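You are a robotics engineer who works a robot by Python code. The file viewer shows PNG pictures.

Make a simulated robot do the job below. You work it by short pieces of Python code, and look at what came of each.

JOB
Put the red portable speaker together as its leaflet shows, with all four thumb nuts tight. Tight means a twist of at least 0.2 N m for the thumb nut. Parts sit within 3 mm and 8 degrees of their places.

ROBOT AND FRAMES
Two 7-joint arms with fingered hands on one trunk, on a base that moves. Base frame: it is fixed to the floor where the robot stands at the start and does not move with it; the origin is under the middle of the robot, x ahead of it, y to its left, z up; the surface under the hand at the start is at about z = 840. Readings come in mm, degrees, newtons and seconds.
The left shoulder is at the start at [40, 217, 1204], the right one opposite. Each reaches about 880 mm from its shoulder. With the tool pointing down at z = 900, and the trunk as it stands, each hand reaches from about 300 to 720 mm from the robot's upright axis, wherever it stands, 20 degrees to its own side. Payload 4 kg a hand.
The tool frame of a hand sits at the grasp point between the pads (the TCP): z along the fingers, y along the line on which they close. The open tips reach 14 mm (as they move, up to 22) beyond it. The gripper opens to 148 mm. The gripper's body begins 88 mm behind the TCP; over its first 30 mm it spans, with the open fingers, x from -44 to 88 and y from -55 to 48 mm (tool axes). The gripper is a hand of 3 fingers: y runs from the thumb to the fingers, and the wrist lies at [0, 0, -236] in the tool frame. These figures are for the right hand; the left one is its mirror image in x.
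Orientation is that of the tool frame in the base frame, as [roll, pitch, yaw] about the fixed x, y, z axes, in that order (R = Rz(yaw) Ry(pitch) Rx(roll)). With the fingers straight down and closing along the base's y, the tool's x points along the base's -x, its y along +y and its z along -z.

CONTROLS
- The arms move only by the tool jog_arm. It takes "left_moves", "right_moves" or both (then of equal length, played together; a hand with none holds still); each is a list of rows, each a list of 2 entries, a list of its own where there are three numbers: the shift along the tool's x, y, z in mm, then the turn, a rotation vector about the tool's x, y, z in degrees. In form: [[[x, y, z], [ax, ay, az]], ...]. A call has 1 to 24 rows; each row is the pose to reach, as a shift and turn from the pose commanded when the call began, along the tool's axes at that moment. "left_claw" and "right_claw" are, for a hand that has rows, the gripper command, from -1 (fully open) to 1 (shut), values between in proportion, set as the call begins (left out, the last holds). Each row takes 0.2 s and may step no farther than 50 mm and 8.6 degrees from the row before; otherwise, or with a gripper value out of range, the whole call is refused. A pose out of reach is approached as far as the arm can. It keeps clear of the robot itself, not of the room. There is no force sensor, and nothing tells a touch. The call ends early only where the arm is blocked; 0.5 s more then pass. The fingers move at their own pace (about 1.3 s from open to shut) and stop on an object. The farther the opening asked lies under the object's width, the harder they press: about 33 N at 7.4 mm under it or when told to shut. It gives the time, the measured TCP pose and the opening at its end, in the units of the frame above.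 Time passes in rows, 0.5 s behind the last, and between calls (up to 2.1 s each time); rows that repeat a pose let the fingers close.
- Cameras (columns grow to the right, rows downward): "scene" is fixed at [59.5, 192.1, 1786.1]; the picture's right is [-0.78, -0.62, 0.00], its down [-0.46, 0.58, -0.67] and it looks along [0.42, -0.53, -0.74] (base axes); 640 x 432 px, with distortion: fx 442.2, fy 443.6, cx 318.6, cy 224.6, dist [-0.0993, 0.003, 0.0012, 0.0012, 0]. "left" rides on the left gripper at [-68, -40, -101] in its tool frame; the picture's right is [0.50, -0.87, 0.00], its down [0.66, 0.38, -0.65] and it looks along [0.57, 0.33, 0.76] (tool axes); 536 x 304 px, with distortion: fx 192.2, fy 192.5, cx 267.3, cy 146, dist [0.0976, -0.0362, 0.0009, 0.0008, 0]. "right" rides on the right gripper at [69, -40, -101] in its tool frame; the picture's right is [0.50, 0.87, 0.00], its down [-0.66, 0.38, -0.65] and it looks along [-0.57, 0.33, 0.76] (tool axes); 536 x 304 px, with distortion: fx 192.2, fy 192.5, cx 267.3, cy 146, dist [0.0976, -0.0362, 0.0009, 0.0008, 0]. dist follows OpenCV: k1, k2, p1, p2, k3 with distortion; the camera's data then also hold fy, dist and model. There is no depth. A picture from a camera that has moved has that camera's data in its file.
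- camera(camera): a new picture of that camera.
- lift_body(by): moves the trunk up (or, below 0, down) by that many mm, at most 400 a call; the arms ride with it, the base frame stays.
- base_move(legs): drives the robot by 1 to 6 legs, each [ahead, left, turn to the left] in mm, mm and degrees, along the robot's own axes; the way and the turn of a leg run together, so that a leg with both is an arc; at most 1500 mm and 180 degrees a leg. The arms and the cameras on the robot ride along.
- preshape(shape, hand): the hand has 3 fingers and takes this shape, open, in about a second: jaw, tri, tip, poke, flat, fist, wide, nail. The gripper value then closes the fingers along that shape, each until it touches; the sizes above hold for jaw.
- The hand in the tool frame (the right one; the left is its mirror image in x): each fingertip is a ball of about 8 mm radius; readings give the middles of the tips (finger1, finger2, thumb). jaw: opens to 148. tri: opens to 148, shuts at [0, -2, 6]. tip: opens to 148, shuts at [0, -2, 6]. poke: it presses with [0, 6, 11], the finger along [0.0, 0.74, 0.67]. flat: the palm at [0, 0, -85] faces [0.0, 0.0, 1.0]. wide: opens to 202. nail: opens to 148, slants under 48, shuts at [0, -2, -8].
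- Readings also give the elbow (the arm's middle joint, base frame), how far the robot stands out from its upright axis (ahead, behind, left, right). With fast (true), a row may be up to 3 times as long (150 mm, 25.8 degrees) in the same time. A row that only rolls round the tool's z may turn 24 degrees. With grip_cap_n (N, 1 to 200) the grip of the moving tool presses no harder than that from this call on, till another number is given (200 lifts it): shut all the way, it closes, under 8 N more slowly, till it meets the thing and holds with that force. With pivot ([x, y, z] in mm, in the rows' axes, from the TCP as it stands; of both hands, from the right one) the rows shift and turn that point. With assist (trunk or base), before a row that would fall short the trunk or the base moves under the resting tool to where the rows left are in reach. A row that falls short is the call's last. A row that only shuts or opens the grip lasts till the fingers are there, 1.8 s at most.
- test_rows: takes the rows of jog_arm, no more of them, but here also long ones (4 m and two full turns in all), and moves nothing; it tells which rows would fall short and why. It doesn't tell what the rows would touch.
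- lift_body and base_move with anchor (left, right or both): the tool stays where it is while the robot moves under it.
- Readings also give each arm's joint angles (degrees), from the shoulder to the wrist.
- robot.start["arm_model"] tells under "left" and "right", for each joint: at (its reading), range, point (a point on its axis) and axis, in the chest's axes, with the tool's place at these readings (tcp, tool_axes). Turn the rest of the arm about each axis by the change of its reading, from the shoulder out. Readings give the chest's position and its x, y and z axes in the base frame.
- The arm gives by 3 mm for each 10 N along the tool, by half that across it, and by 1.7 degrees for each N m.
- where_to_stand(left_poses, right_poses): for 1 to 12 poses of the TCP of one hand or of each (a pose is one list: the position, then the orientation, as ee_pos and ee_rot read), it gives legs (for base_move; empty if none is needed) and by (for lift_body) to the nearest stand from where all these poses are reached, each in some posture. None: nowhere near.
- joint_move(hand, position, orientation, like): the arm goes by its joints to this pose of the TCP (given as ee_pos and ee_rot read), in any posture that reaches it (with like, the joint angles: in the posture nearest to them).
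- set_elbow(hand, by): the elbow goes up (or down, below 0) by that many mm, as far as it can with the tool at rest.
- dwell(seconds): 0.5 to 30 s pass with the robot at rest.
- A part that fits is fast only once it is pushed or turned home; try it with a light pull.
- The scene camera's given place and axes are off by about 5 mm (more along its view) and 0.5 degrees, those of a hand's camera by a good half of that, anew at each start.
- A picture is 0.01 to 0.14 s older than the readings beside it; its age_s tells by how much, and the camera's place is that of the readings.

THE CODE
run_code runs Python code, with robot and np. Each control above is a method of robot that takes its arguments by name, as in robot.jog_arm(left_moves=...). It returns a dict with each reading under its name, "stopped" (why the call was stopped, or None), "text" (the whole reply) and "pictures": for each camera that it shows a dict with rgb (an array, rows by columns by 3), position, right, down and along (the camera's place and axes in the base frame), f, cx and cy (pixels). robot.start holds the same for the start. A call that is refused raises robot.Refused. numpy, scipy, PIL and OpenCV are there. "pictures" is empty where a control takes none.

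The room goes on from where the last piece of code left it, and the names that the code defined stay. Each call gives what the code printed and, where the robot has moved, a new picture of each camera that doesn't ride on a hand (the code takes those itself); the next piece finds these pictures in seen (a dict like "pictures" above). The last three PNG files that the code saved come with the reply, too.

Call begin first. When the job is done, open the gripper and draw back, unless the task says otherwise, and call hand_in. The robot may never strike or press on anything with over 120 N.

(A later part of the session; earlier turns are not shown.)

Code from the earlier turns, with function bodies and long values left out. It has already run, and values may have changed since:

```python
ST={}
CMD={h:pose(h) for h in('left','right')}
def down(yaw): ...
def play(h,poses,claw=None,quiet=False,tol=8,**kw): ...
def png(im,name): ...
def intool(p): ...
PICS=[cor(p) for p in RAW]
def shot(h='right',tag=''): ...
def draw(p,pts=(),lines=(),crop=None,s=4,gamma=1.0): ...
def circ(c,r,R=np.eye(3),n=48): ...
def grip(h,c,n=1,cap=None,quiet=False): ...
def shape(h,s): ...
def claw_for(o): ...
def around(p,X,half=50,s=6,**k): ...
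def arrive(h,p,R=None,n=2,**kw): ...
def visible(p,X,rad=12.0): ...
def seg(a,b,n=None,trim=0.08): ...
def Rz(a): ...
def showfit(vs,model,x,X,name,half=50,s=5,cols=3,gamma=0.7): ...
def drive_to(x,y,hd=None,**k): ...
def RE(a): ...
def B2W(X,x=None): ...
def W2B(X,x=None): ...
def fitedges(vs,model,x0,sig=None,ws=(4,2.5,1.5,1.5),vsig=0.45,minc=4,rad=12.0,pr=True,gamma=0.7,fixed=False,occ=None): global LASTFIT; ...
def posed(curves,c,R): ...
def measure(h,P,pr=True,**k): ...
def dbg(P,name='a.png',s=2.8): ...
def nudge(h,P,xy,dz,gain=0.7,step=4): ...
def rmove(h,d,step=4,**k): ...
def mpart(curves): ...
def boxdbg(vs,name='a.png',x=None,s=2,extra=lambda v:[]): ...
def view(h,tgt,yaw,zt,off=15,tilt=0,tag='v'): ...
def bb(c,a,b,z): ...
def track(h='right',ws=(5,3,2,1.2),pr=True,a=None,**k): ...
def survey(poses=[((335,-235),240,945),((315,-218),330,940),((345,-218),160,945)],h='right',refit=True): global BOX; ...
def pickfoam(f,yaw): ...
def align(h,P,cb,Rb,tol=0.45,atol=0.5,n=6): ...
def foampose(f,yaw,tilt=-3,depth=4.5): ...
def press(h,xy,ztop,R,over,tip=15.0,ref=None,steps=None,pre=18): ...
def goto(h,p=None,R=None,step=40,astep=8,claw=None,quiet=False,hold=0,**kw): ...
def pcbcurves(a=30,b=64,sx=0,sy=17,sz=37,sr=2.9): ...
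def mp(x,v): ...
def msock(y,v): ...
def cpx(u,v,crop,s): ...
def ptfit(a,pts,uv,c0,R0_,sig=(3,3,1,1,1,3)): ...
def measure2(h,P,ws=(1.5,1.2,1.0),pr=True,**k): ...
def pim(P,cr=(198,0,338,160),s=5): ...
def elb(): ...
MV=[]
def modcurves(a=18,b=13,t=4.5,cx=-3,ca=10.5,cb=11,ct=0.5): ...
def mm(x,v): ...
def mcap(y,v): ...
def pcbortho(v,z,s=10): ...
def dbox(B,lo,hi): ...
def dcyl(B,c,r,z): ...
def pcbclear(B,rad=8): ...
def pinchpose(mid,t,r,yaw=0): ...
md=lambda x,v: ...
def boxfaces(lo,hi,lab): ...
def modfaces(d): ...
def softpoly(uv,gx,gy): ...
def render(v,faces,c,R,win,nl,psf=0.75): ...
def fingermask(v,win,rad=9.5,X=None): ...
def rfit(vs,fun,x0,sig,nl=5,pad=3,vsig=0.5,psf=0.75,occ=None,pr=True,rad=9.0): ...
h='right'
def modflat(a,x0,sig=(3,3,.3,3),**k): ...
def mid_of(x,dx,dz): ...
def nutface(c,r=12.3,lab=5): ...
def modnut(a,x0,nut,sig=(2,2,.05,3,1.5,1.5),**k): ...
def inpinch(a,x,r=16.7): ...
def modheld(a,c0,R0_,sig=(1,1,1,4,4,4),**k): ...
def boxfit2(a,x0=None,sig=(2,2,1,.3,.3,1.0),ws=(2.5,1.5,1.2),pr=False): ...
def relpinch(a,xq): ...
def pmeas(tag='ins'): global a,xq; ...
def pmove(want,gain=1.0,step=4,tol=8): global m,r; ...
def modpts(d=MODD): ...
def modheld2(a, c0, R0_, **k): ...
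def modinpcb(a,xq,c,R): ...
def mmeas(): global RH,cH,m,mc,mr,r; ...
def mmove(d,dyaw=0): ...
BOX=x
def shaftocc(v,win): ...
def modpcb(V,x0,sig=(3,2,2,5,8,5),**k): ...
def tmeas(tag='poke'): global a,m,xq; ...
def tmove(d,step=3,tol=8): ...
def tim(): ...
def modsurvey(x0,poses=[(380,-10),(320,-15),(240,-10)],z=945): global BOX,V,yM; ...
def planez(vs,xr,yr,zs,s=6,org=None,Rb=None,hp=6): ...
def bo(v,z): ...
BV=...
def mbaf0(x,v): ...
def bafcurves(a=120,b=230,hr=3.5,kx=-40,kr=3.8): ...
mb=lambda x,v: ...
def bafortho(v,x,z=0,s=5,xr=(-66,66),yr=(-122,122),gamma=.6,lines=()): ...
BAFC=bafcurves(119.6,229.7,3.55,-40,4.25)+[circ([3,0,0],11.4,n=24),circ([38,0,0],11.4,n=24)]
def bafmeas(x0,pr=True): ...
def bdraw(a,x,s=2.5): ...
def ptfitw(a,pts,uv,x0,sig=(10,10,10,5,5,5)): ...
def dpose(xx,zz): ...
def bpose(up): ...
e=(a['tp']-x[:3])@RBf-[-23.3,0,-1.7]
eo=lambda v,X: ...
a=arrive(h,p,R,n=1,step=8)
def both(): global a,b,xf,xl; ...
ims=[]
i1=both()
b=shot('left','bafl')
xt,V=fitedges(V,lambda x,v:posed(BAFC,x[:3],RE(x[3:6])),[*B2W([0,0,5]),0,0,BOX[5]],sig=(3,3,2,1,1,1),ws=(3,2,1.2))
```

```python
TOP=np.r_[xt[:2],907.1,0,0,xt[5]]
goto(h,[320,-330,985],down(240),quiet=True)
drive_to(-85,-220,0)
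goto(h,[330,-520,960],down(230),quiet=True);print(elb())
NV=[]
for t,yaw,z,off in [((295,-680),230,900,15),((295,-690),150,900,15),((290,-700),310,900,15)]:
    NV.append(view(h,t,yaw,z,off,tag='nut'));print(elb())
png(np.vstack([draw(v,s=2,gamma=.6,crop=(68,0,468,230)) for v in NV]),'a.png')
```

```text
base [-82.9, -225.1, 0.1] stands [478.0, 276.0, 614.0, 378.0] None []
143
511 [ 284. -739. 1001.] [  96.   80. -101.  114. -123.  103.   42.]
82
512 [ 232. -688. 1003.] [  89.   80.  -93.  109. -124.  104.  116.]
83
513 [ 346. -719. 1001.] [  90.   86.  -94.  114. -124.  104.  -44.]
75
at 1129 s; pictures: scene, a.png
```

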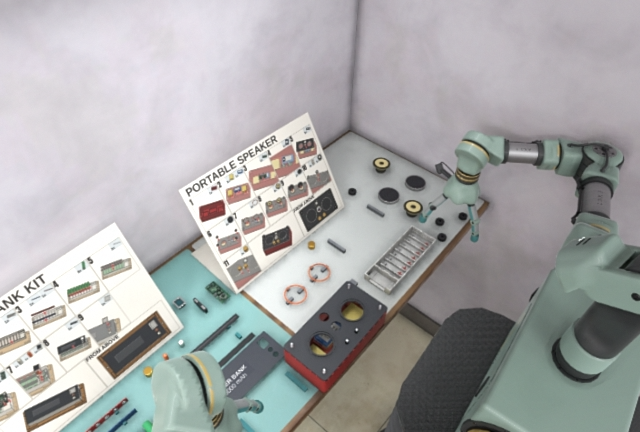

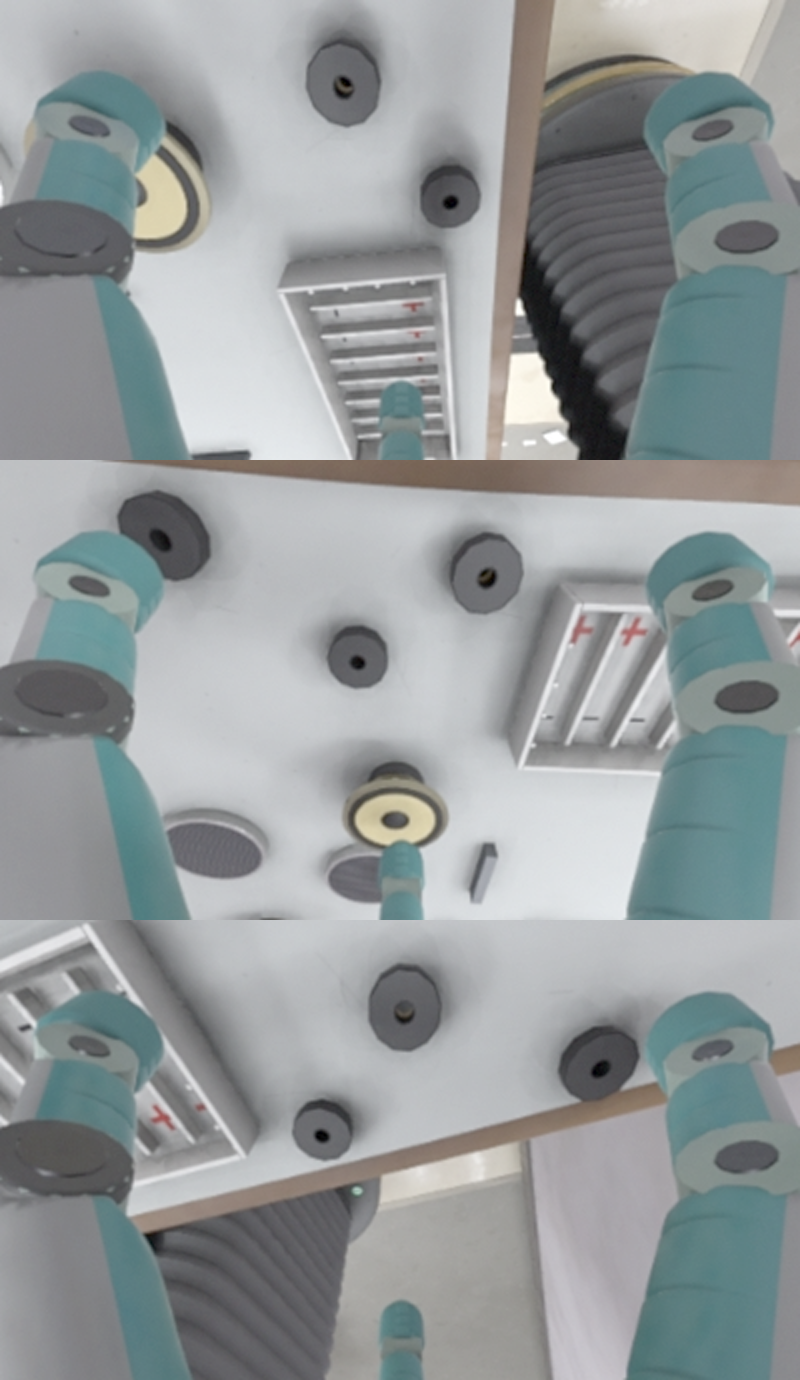

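```python
def poly12(c,r,ph,n=3):
    t=np.radians(ph+30*np.arange(13));P_=np.array(c)+np.c_[r*np.cos(t),r*np.sin(t),0*t]
    return np.vstack([a+(b-a)*np.linspace(0,1,n,endpoint=False)[:,None] for a,b in zip(P_[:-1],P_[1:])]+[P_[-1:]])
def mnut2(x,v):
    c=x[:3];d=v['position']-c;az=np.arctan2(d[1],d[0]);t=np.linspace(-1.2,1.2,14)
    far=c+np.c_[x[4]*np.cos(az+np.pi+t),x[4]*np.sin(az+np.pi+t),0*t];near=c+np.c_[x[4]*np.cos(az+t),x[4]*np.sin(az+t),0*t-x[5]]
    return [circ(c,x[3],n=16),far,near]
NUTS={}
for k,c in dict(a=[309.7,-707.3],b=[276.9,-658],c=[265.1,-770.5]).items():
    vs=[v for v in NV if visible(v,np.array([[*c,852]]))[0]]
    NUTS[k],_=fitedges(vs,mnut2,[*c,852,3,12.3,9],sig=(3,3,2,.5,1,4),ws=(3,2,1.5,1.2))
showfit(NV,mnut2,NUTS['a'],NUTS['a'][:3],'a.png',half=28,s=10,gamma=.55)
ims=[around(v,[*c,848],22,9,gamma=.5)[0] for v,c in [(MV[0],(309.7,-707.3)),(PICS[310],(309.7,-707.3)),(BV[0],(579,-651)),(BV[4],(579,-651))]]
png(np.hstack(ims),'b.png')
```

```text
fit [ 310.1  -707.26  852.09    3.4    12.69    8.39] sd [0.29 0.27 0.77 0.05 0.09 0.48] n 135 med px 0.16
fit [ 276.79 -657.31  851.82    3.13   12.73    8.57] sd [0.27 0.38 0.76 0.05 0.09 0.38] n 135 med px 0.14
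fit [ 265.61 -770.54  852.19    3.22   12.66    8.92] sd [0.35 0.46 0.8  0.05 0.12 0.39] n 70 med px 0.14
at 1129 s; pictures: a.png, b.png
```

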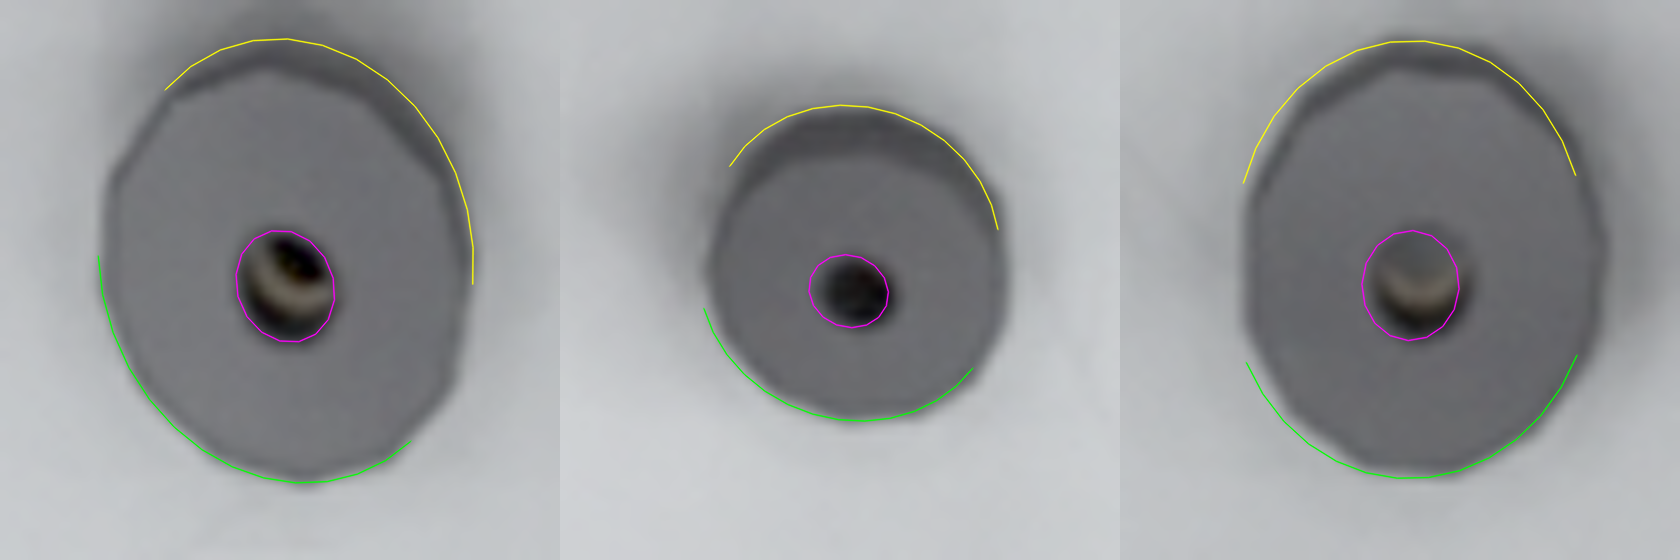

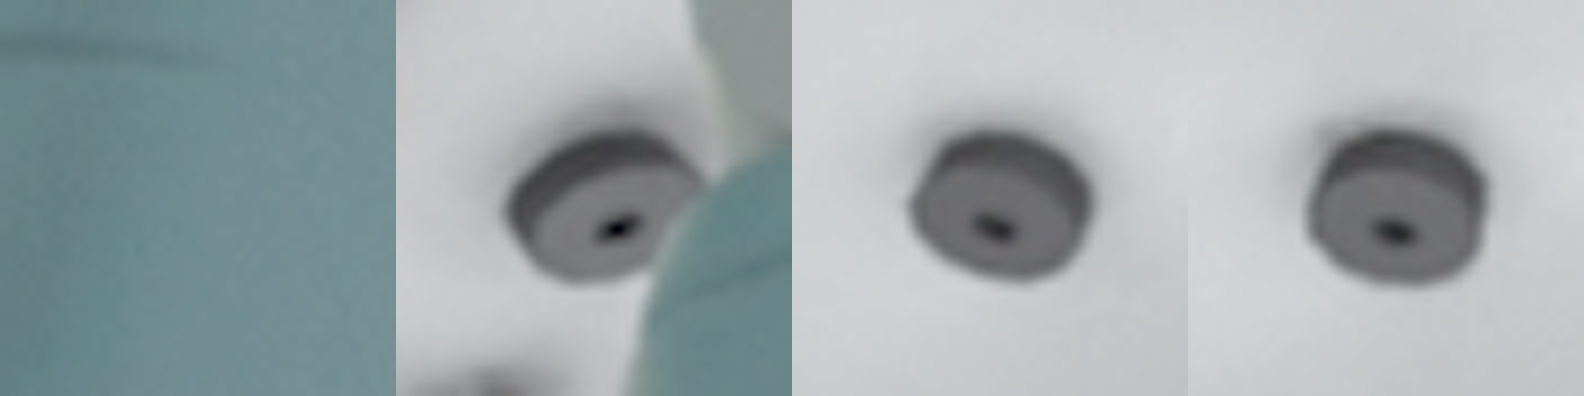

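```python
def nutmodel(x,v): return mnut2(np.r_[x[:3],3.25,12.7,8.6],v)
def picknut(c,yaw,cap=15,zt=854.6):
    global a,NC
    R=down(yaw);goto(h,[c[0],c[1],895],R,quiet=True);grip(h,claw_for(38),n=3,cap=cap,quiet=True)
    a=arrive(h,[c[0],c[1],872],R,n=1,step=10);print('elbow',elb())
    x,_=fitedges([a],nutmodel,[c[0],c[1],852.1],sig=(3,3,.1),ws=(4,2.5,1.5,1.2),rad=9.5)
    goto(h,[*(CMD[h][0][:2]+x[:2]-a['tp'][:2]),zt+CMD[h][0][2]-a['tp'][2]*.5-CMD[h][0][2]*.5],step=5,quiet=True)
    a=shot(h);x,_=fitedges([a],nutmodel,[*x[:2],852.1],sig=(3,3,.1),ws=(3,2,1.2),rad=9.5,pr=False);print('nut in tool before',(x-a['tp'])@a['tR'],'lag',a['tp']-CMD[h][0])
    i1=draw(a,crop=(218,70,318,170),s=6,gamma=.6)
    grip(h,1,n=3,cap=6,quiet=True);grip(h,1,n=2,cap=cap)
    goto(h,CMD[h][0]+[0,0,12],step=5,quiet=True);a=shot(h)
    NC=nutheld(a,[0,0,2.0]);png(np.hstack([i1,NIM]),'a.png')
def nutheld(a,c0,pr=True,sz=1.0):
    global NIM
    pt=intool(a);pt2=dict(pt)
    m=lambda x,v:[circ(x[:3],3.25,n=16),circ(x[:3],12.6,n=36)]
    x,_=fitedges([pt],m,c0,sig=(2,2,sz),ws=(3,2,1.2),rad=8.5,pr=False);NIM=draw(pt,lines=m(x,0),crop=(218,70,318,170),s=6,gamma=.6)
    if pr: print('nut top in tool',x.round(2),'tips mean',a['tips'].mean(0).round(1),'open',a['opening'])
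    return x
picknut(NUTS['a'],214)
```

```text
arrive right [ 310.4 -707.1  872.1] err [0.3 0.1 0.1] [ 0.2 -0.1 -0.4] q [  78.   81.  -86.  105. -124.  100.   50.]
elbow 84
fit [ 309.82 -706.82  852.09] sd [0.08 0.09 0.1 ] n 45 med px 0.10
nut in tool before [-0.6  0.5  2.9] lag [ 0.6 -0.1  0.5]
right jaw claw 1 open 22.5 [[15.8, 10.2, 4.8], [-14.9, 9.2, 5.2], [0.3, -15.4, 5.5]]
nut top in tool [-0.   2.5  2.8] tips mean [0.4 1.3 5.2] open 22.5
at 1140 s; pictures: scene, a.png
```

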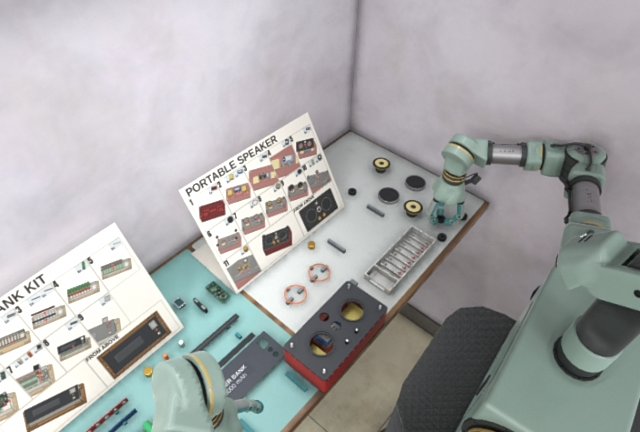

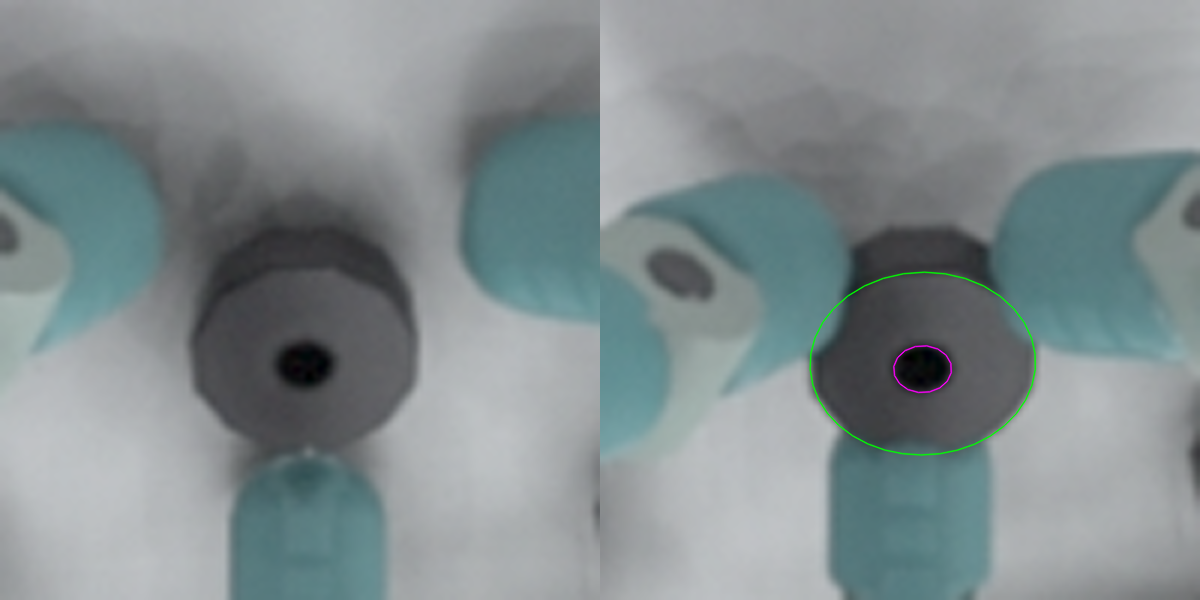

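```python
def T2W(p,x=None): x=TOP if x is None else x;return x[:3]+np.array(p,float)@RE(x[3:6]).T
def W2T(p,x=None): x=TOP if x is None else x;return (np.array(p,float)-x[:3])@RE(x[3:6])
def yawof(R): return np.degrees(np.arctan2(R[1,0],R[0,0]))
def roll(h,ang,dz=0,piv=(0,0,0),st=20,tol=8,**k):
    """turn about the tool's z through piv; ang>0 = clockwise from above"""
    p0,R0_=CMD[h];c=p0+R0_@np.array(piv,float);n=int(np.ceil(abs(ang)/st));ps=[]
    for i in range(1,n+1):
        R=R0_@Rz(ang*i/n);ps.append((c+[0,0,dz*i/n]-R@np.array(piv,float),R))
    play(h,ps,quiet=True,tol=tol,**k)
def windback(h,q=-158):
    for i in range(3):
        d=q-ST[h+'_joint angles'][6]
        if abs(d)<6: break
        roll(h,d)
    print('q',np.array(ST[h+'_joint angles']).round(0),'yaw',round(yawof(CMD[h][1])))
NC=np.array([0.4,2.0,2.1])
goto(h,CMD[h][0]+[0,0,40],step=15,quiet=True);goto(h,[310,-560,955],quiet=True)
S=T2W([-45,-100,0]);goto(h,S+[0,0,48],down(260),quiet=True);windback(h)
a=shot(h);png(draw(a,lines=[c for c in posed(BAFC,TOP[:3],RE(TOP[3:6])) if (((c-a['position'])@a['along'])>25).all()],s=2.5,gamma=.7),'a.png')
```

```text
q [ 110.   28. -110.  129. -107.   84. -158.] yaw 140
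at 1150 s; pictures: scene, a.png
```

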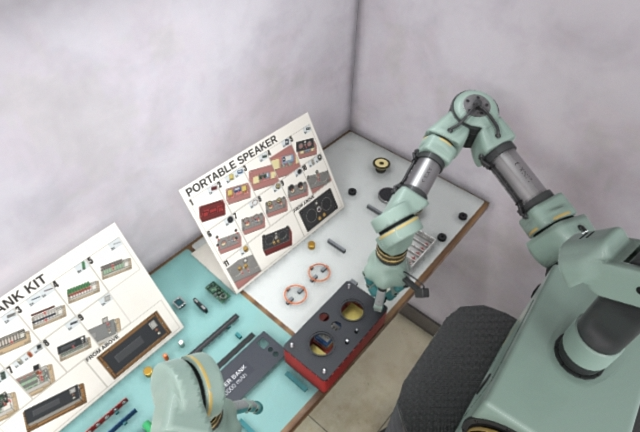

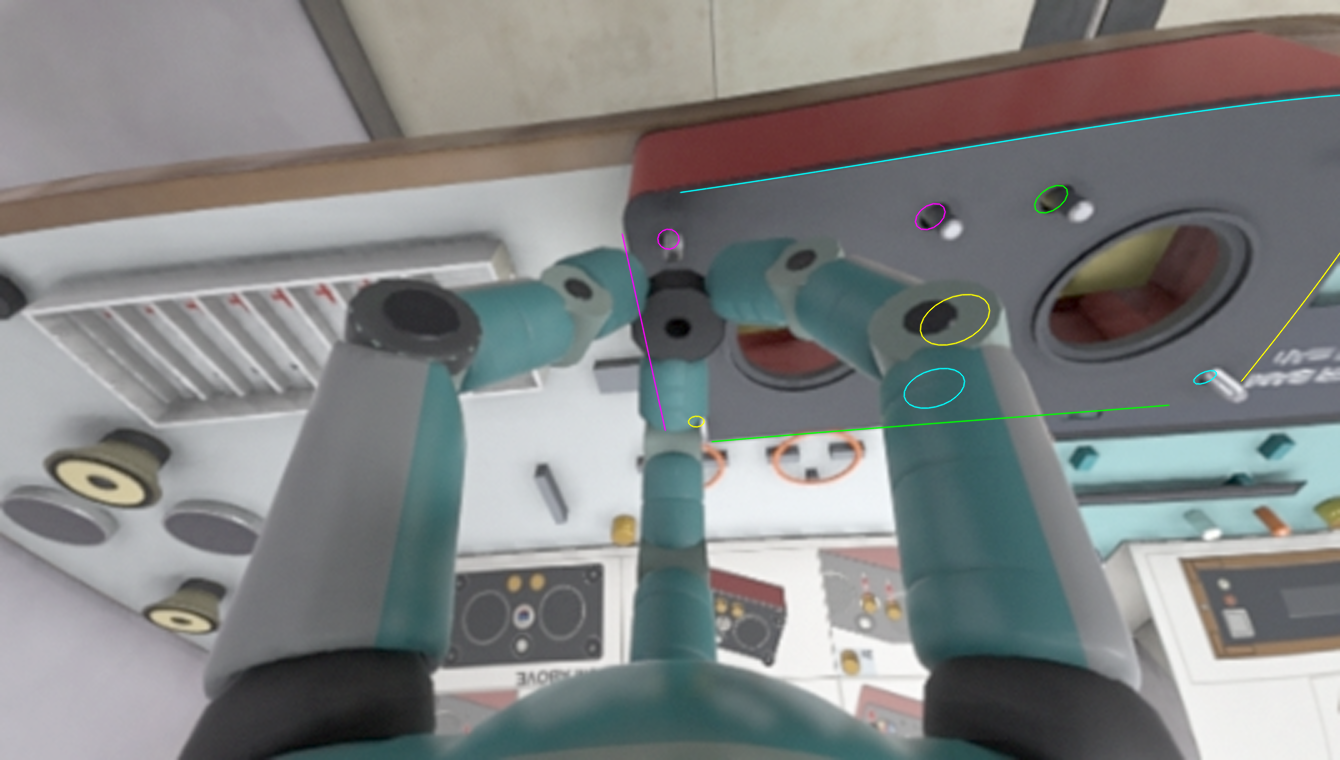

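```python
TOPX=[circ([3,0,0],11.4,n=24),circ([38,0,0],11.4,n=24),circ([0,55,0],25.4,n=40),circ([0,-55,0],25.4,n=40)]
def mtop(x,v,extra=None):
    d=(v['position']-x[:3])@RE(x[3:6]);C=[]
    for nrm,half,ends in [((0,-1),114.85,([-50,-114.85],[50,-114.85])),((1,0),59.8,([59.8,-105],[59.8,105])),((0,1),114.85,([50,114.85],[-50,114.85])),((-1,0),59.8,([-59.8,105],[-59.8,-105]))]:
        z=-5.0 if np.dot(nrm,(TOPCAM if TOPCAM is not None else d)[:2])>half+3 else 0
        C.append(seg([*ends[0],z],[*ends[1],z],30,0))
    return posed(C+(TOPX if extra is None else extra),x[:3],RE(x[3:6]))
TOPCAM=None
def topfit(vs,x0=None,sig=(3,3,.6,.15,.15,1.5),ws=(4,2.5,1.5,1.2),pr=False,occ=None):
    x0=TOP if x0 is None else x0
    return fitedges(vs,mtop,x0,sig=sig,ws=ws,minc=3,pr=pr,occ=occ)
def tdraw(a,x,s=2.5,**k): return draw(a,lines=[c for c in mtop(x,a) if (((c-a['position'])@a['along'])>25).all()],s=s,gamma=.7,**k)
xq,_=topfit([a],pr=True);print(xq-TOP)
xv,Vs=topfit(V,pr=True)
views=Vs+[a];poses=[xv]*3+[xq]
ims=[]
for v,xx in zip(views,poses):
    row=[]
    for sx,sy in [(-1,-1),(1,-1),(-1,1),(1,1)]:
        X=T2W([45*sx,100*sy,0],xx)
        row.append(around(v,X+[0,0,5],14,13,lines=[circ(X,3.55),circ(X+[0,0,11.5],2.5)],gamma=.7)[0] if visible(v,X[None])[0] else np.zeros((364,364,3),np.uint8))
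    ims.append(np.hstack(row))
png(np.vstack(ims),'a.png')
```

```text
fit [ 325.53 -221.94  906.64    0.36    0.25   -1.36] sd [0.13 0.13 0.17 0.09 0.11 0.08] n 92 med px 0.20
[ 0.9  1.8 -0.5  0.4  0.2  1. ]
fit [ 324.54 -223.74  907.13   -0.03    0.08   -2.21] sd [0.26 0.26 0.24 0.03 0.06 0.03] n 488 med px 0.15
at 1150 s; pictures: a.png
```

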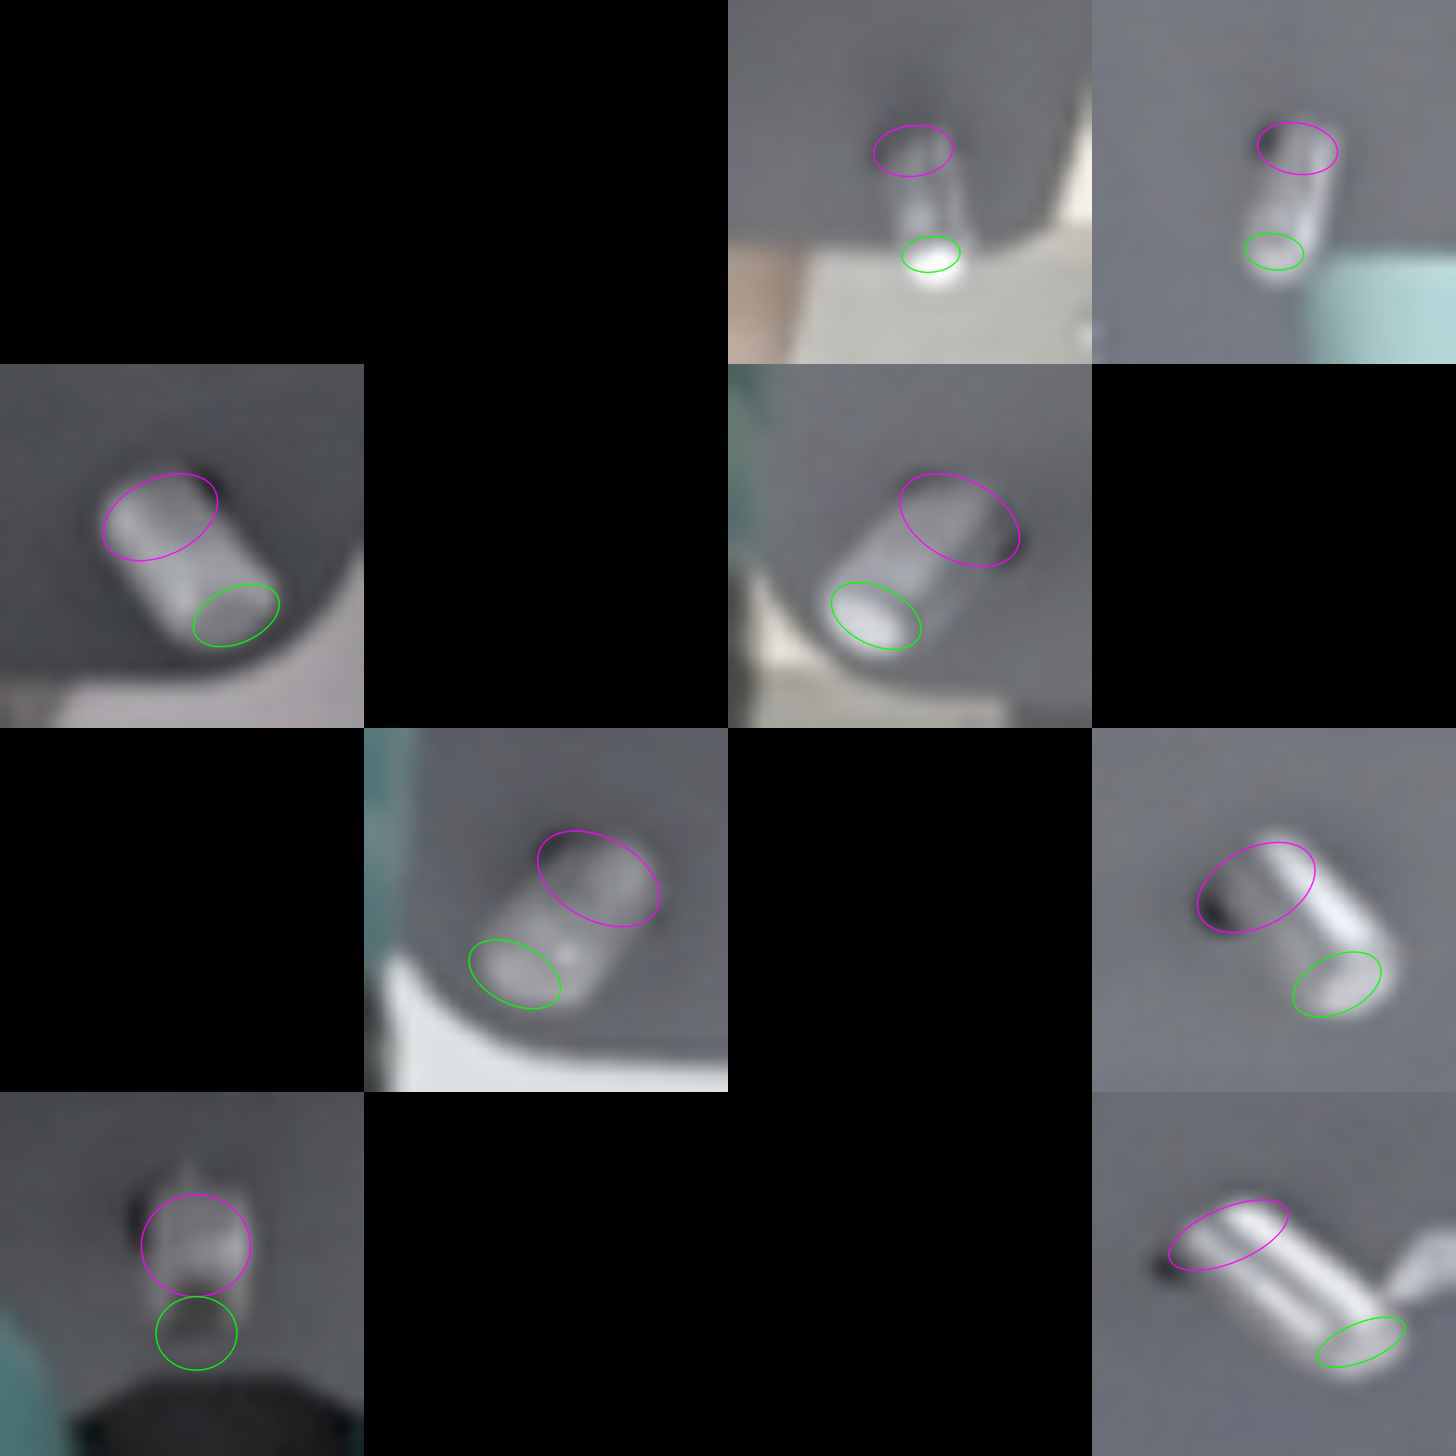

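```python
png(np.vstack([tdraw(a,xq,s=3,crop=(200,20,536,190)),tdraw(a,TOP,s=3,crop=(200,20,536,190))]),'a.png')
```

```text
at 1150 s; pictures: a.png
```

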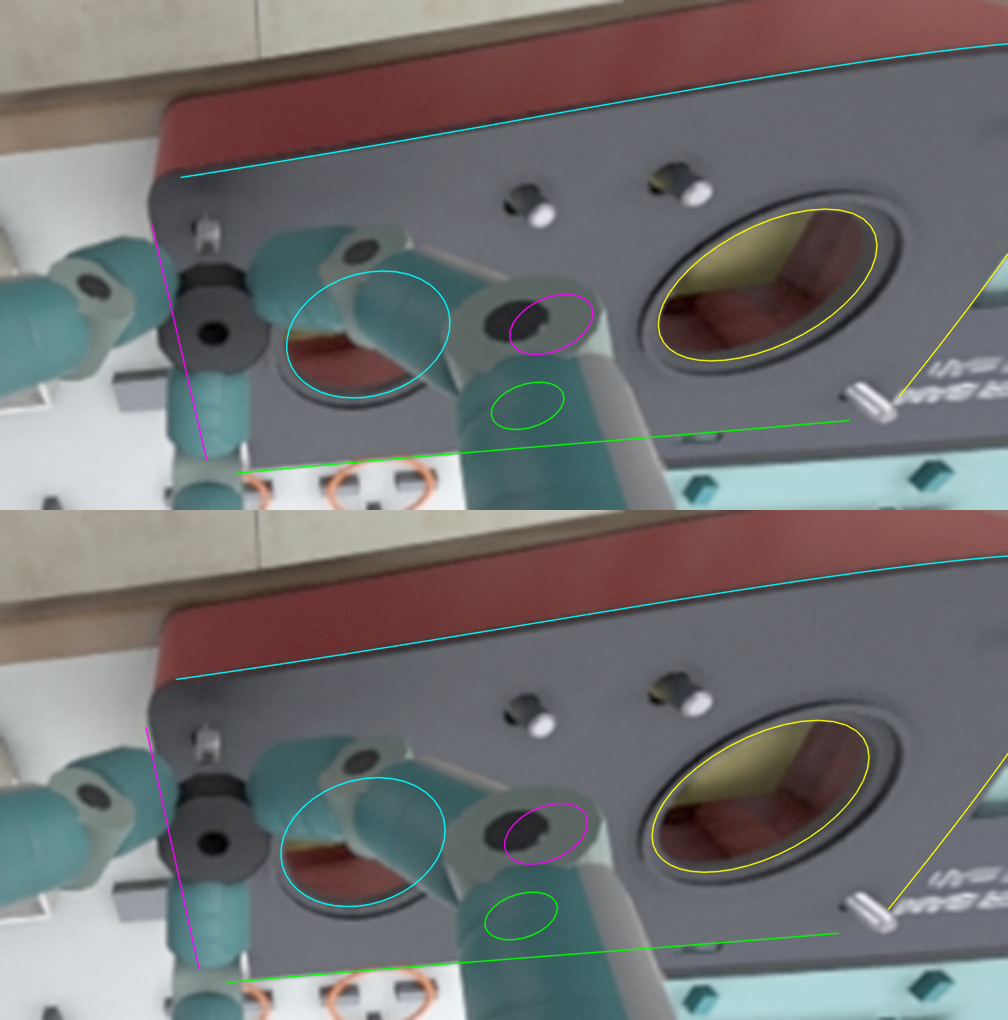

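```python
def redpic(v):
    I=np.asarray(v['rgb'],float);r=(I[...,0]-(I[...,1]+I[...,2])/2);g=np.clip(40+1.6*r,0,255)
    return dict(v,rgb=np.repeat(g[...,None],3,2),red=True)
def mtop(x,v):
    d=(v['position']-TOP[:3])@RE(TOP[3:6]);near=[];far=[]
    for nrm,half,ends in [((0,-1),114.85,([-50,-114.85],[50,-114.85])),((1,0),59.8,([59.8,-105],[59.8,105])),((0,1),114.85,([50,114.85],[-50,114.85])),((-1,0),59.8,([-59.8,105],[-59.8,-105]))]:
        k=np.dot(nrm,d[:2])-half
        if k>12: near.append(seg([*ends[0],-5.0],[*ends[1],-5.0],30,0))
        elif k<0: far.append(seg([*ends[0],0],[*ends[1],0],30,0))
    if v.get('red'): C=near or [seg([0,0,-900],[0,1,-900],4)]
    elif v.get('all'): C=near+far+TOPX
    else: C=far+TOPX
    return posed(C,x[:3],RE(x[3:6]))
TOPX=[circ([3,0,0],11.4,n=24),circ([38,0,0],11.4,n=24),circ([0,55,0],25.4,n=40),circ([0,-55,0],25.4,n=40),circ([-39.8,17.3,10.3],2.9,n=12),circ([-39.8,-16.7,10.3],2.9,n=12)]
def topfit(a,x0=None,sig=(3,3,.6,.12,.12,.6),ws=(4,2.5,1.5,1.2),pr=False,occ=None):
    x0=TOP if x0 is None else x0
    return fitedges([a,redpic(a)],mtop,x0,sig=sig,ws=ws,minc=3,pr=pr,occ=occ,fixed=True)[0]
def tdraw(a,x,s=2.5,**k): return draw(a,lines=[c for c in mtop(x,dict(a,all=1)) if (((c-a['position'])@a['along'])>25).all()],s=s,gamma=.7,**k)
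for v in V: topfit(v,pr=True)
xq=topfit(a,pr=True)
STUD={k:np.array([45*sx-0.3,100*sy+0.5,11.5]) for k,(sx,sy) in dict(FR=(-1,-1),BR=(1,-1),FL=(-1,1),BL=(1,1)).items()}
X=T2W(STUD['FR'],xq)
png(np.hstack([tdraw(a,xq,s=3,crop=(200,20,536,190))[:504],around(a,X,14,18,lines=[circ(X-[0,0,11.5],3),circ(X,2.5)],gamma=.7)[0]]),'a.png')
```

```text
fit [ 324.4  -223.84  907.4    -0.18   -0.08   -2.25] sd [0.04 0.07 0.11 0.06 0.09 0.05] n 207 med px 0.16
fit [ 324.52 -223.68  907.16   -0.09    0.13   -2.22] sd [0.05 0.05 0.07 0.05 0.08 0.05] n 171 med px 0.20
fit [ 324.56 -223.79  907.14    0.09    0.06   -2.18] sd [0.04 0.05 0.08 0.06 0.08 0.05] n 159 med px 0.14
fit [ 324.5  -222.17  907.41    0.      0.1    -2.19] sd [0.1  0.12 0.14 0.06 0.08 0.05] n 122 med px 0.15
at 1150 s; pictures: a.png
```

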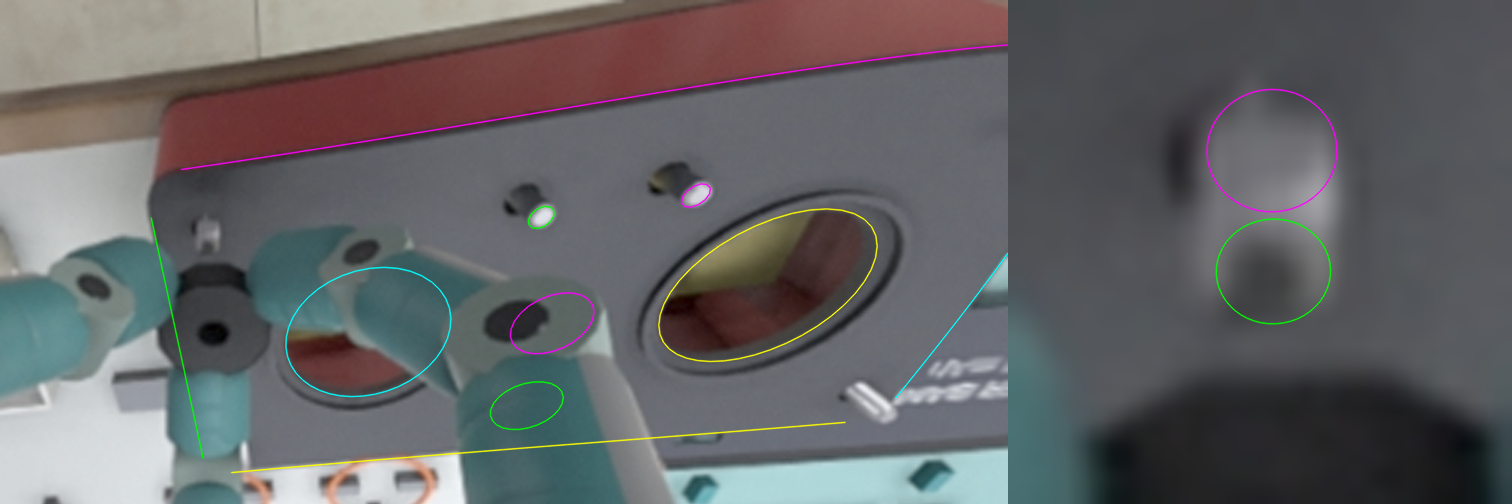

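```python
TOP=np.r_[xq[:2],907.2,0,0,xq[5]]
def nutocc(a):
    c=a['tp']+a['tR']@(NC+[0,0,5])
    def f(v,X,x):
        D=X-v['position'];L=np.linalg.norm(D,axis=1);D=D/L[:,None];t=D@(c-v['position']);return ((c-v['position'])@(c-v['position'])-t*t<16**2)&(t<L+3)
    return f
def nmeas(k,fit=True,pr=True):
    global a,xq,NC,e
    a=shot(h,'nut');xq=topfit(a,occ=nutocc(a))
    if fit:
        c=nutheld(a,NC,pr=False,sz=0.05);NC=np.r_[c[:2],NC[2]]
    e=W2T(a['tp']+a['tR']@(NC+[0,0,13]),xq)-STUD[k];hy=(yawof(a['tR'])-xq[5]+180)%360-180
    if pr: print('nut bottom - stud tip',np.array2string(e,precision=2),'| NC',NC.round(1),'lag',a['tp']-CMD[h][0],'box d',(xq-TOP)[[0,1,2,5]].round(2),'n',LASTFIT['n'],'q7',round(ST[h+'_joint angles'][6]),'open',a['opening'])
    return draw(a,crop=(218,70,318,170),s=4,gamma=.6)
def nmove(k,z,gain=0.8,step=4,tol=8):
    goto(h,CMD[h][0]+Rz(TOP[5])@np.r_[-gain*e[:2],z-e[2]],step=step,quiet=True,tol=tol);return nmeas(k)
k='FR';ims=[nmeas(k)];ims.append(nmove(k,6,1.0));ims.append(nmove(k,2));png(np.hstack(ims),'a.png')
```

```text
nut bottom - stud tip [ 3.51  0.41 21.14] | NC [0.3 1.9 2.1] lag [2.4 0.5 0.2] box d [-0.  -0.1  0.3  0. ] n 43 q7 -158 open 22.1
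nut bottom - stud tip [-0.6  -0.7   5.51] | NC [0.3 1.9 2.1] lag [ 1.5 -0.7 -0.2] box d [-0.1 -0.8  0.3 -0.1] n 42 q7 -155 open 22.1
nut bottom - stud tip [ 0.79  3.4  -0.99] | NC [0.3 1.9 2.1] lag [ 1.2 -0.5 -1. ] box d [-1.7 -3.9  3.   0.1] n 42 q7 -155 open 22.1
at 1152 s; pictures: scene, a.png
```

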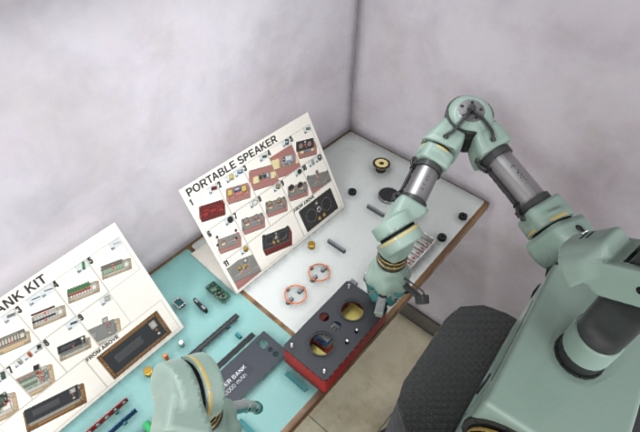

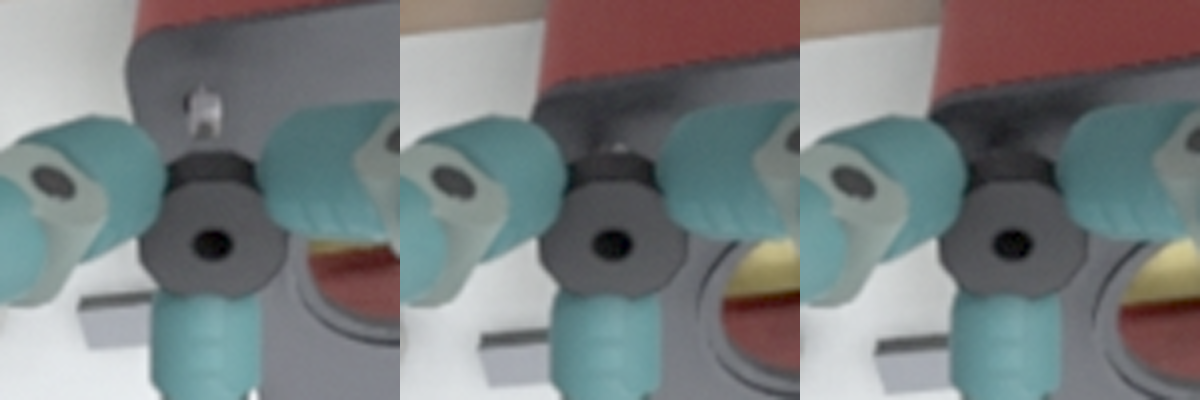

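```python
png(np.vstack([tdraw(a,xq,s=3,crop=(200,20,536,190)),tdraw(a,TOP,s=3,crop=(200,20,536,190))]),'a.png')
```

```text
at 1152 s; pictures: a.png
```

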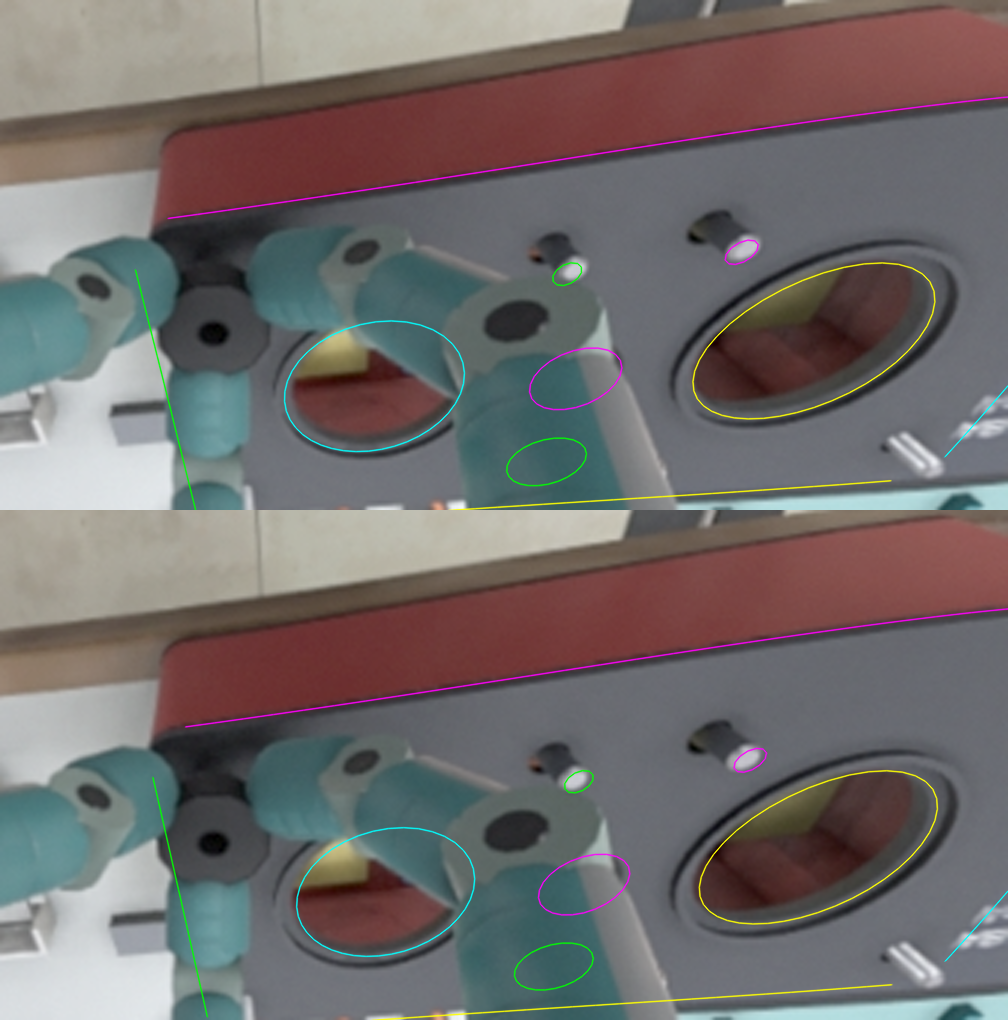

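```python
HOLES=[(3,0,11.4),(38,0,11.4),(0,55,25.4),(0,-55,25.4)]
EXTRA=[circ([-39.8,17.0,10.3],2.9,n=12),circ([-39.8,-17.0,10.3],2.9,n=12)]
def mtop(x,v):
    d=(v['position']-TOP[:3])@RE(TOP[3:6]);near=[];far=[]
    for nrm,half,ends in [((0,-1),114.85,([-50,-114.85],[50,-114.85])),((1,0),59.8,([59.8,-105],[59.8,105])),((0,1),114.85,([50,114.85],[-50,114.85])),((-1,0),59.8,([-59.8,105],[-59.8,-105]))]:
        k=np.dot(nrm,d[:2])-half
        if k>12: near.append(seg([*ends[0],-5.0],[*ends[1],-5.0],30,0))
        elif k<0: far.append(seg([*ends[0],0],[*ends[1],0],30,0))
    for sx in(-1,1):
        for sy in(-1,1):
            c=np.array([51.9*sx,106.9*sy]);u=d[:2]-c;L=np.linalg.norm(u)
            if L<30: continue
            for sg in(-1,1):
                an=np.arctan2(u[1],u[0])+sg*np.arccos(8/L);n=np.array([np.cos(an),np.sin(an)])
                if n[0]*sx>-0.02 and n[1]*sy>-0.02: near.append(seg([*(c+8*n),-9],[*(c+8*n),-62],16,0))
    H=[]
    for hx,hy,r in HOLES:
        u=d[:2]-[hx,hy];az=np.arctan2(u[1],u[0]);t=np.linspace(-1.25,1.25,int(r*.7));
        H+=[np.c_[hx+r*np.cos(az+t),hy+r*np.sin(az+t),0*t],np.c_[hx-r*np.cos(az+t),hy-r*np.sin(az+t),0*t-(5 if np.linalg.norm(u)>r else 0)]]
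    if v.get('red'): C=near or [seg([0,0,-900],[0,1,-900],4)]
    elif v.get('all'): C=near+far+H+EXTRA
    else: C=far+H+EXTRA
    return posed(C,x[:3],RE(x[3:6]))
def topfit(a,x0=None,sig=(2,2,.4,.1,.1,.4),ws=(2.5,1.5,1.2),pr=False,occ=None):
    x0=TOP if x0 is None else x0
    return fitedges([a,redpic(a)],mtop,x0,sig=sig,ws=ws,minc=3,pr=pr,occ=occ,fixed=True)[0]
for v in V+[p for p in PICS if p['tag']=='nut'][-3:]: xq=topfit(v,pr=True,occ=nutocc(v))
png(tdraw(a,xq,s=4,crop=(200,20,536,190)),'a.png');nmeas(k);
```

```text
fit [ 324.43 -223.69  907.39   -0.18   -0.05   -2.28] sd [0.05 0.08 0.12 0.06 0.08 0.05] n 151 med px 0.13
fit [ 324.61 -223.77  907.16   -0.04    0.04   -2.2 ] sd [0.05 0.05 0.08 0.05 0.08 0.05] n 144 med px 0.17
fit [ 324.64 -223.74  907.09    0.1     0.03   -2.14] sd [0.05 0.06 0.08 0.06 0.08 0.05] n 123 med px 0.15
fit [ 324.36 -222.15  907.65   -0.03    0.19   -2.1 ] sd [0.07 0.08 0.1  0.05 0.07 0.05] n 130 med px 0.21
fit [ 324.4  -222.77  907.6    -0.09    0.09   -2.27] sd [0.07 0.08 0.09 0.05 0.07 0.05] n 128 med px 0.17
fit [ 324.49 -223.08  906.43   -0.06    0.03   -2.29] sd [0.07 0.08 0.09 0.05 0.07 0.06] n 122 med px 0.19
nut bottom - stud tip [-0.56  0.21  2.27] | NC [0.3 1.9 2.1] lag [ 1.2 -0.5 -1. ] box d [ 0.  -0.9 -0.8 -0.1] n 43 q7 -155 open 22.1
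at 1152 s; pictures: a.png
```

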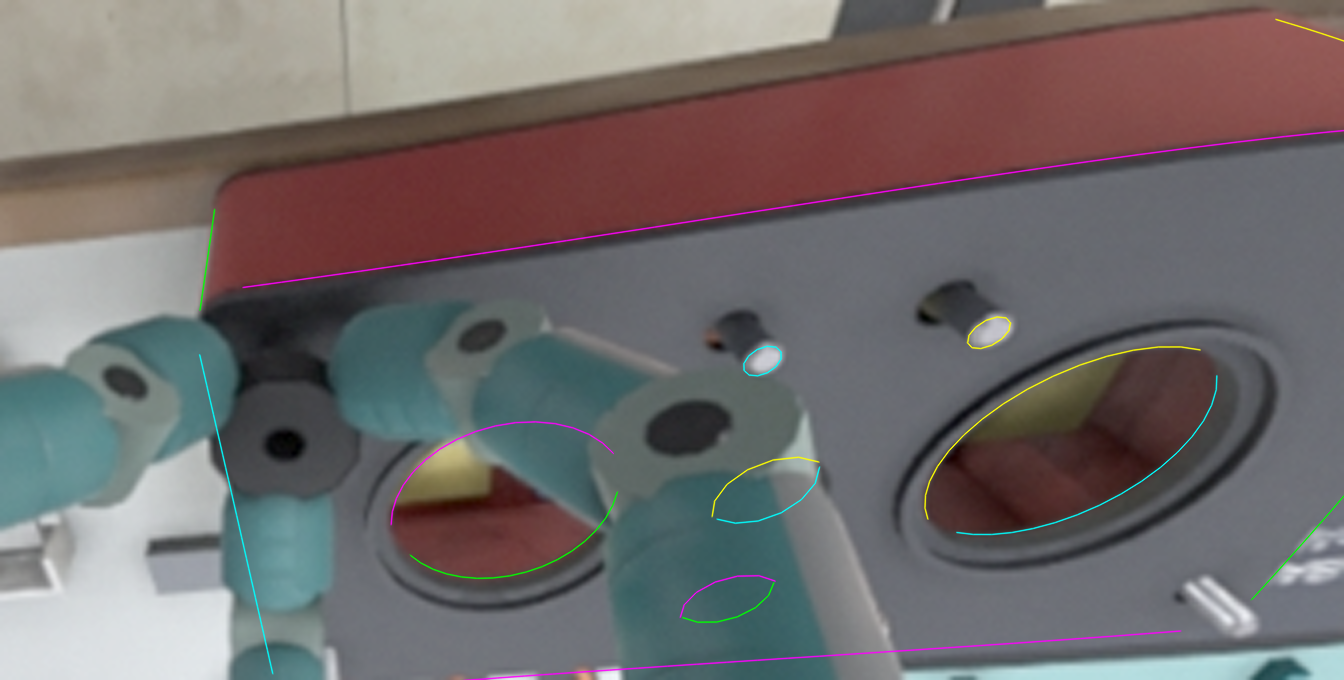

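```python
ims=[nmove(k,0.3,0.8,step=2)]
for i in range(3):
    goto(h,CMD[h][0]+[0,0,-1.5],step=2,quiet=True);ims.append(nmeas(k))
png(np.hstack(ims),'a.png')
```

```text
nut bottom - stud tip [-0.06 -0.5   0.19] | NC [0.2 1.9 2.1] lag [ 0.9 -0.5 -0.1] box d [-0.4 -0.3  0.2 -0. ] n 42 q7 -155 open 22.1
nut bottom - stud tip [ 0.34 -0.33 -1.54] | NC [0.2 2.  2.1] lag [ 1.3 -1.1 -1. ] box d [-0.1 -1.1 -0.5 -0.1] n 43 q7 -155 open 22.1
nut bottom - stud tip [ 0.78 -0.48 -1.89] | NC [-0.2  1.9  2.1] lag [ 1.5 -0.8  0.1] box d [-0.1 -1.  -0.5 -0.1] n 45 q7 -155 open 22.4
nut bottom - stud tip [ 1.09 -0.65 -2.51] | NC [-0.5  2.   2.1] lag [ 1.7 -0.9  1.2] box d [ 0.2 -1.  -0.3 -0.2] n 46 q7 -155 open 22.7
at 1154 s; pictures: scene, a.png
```

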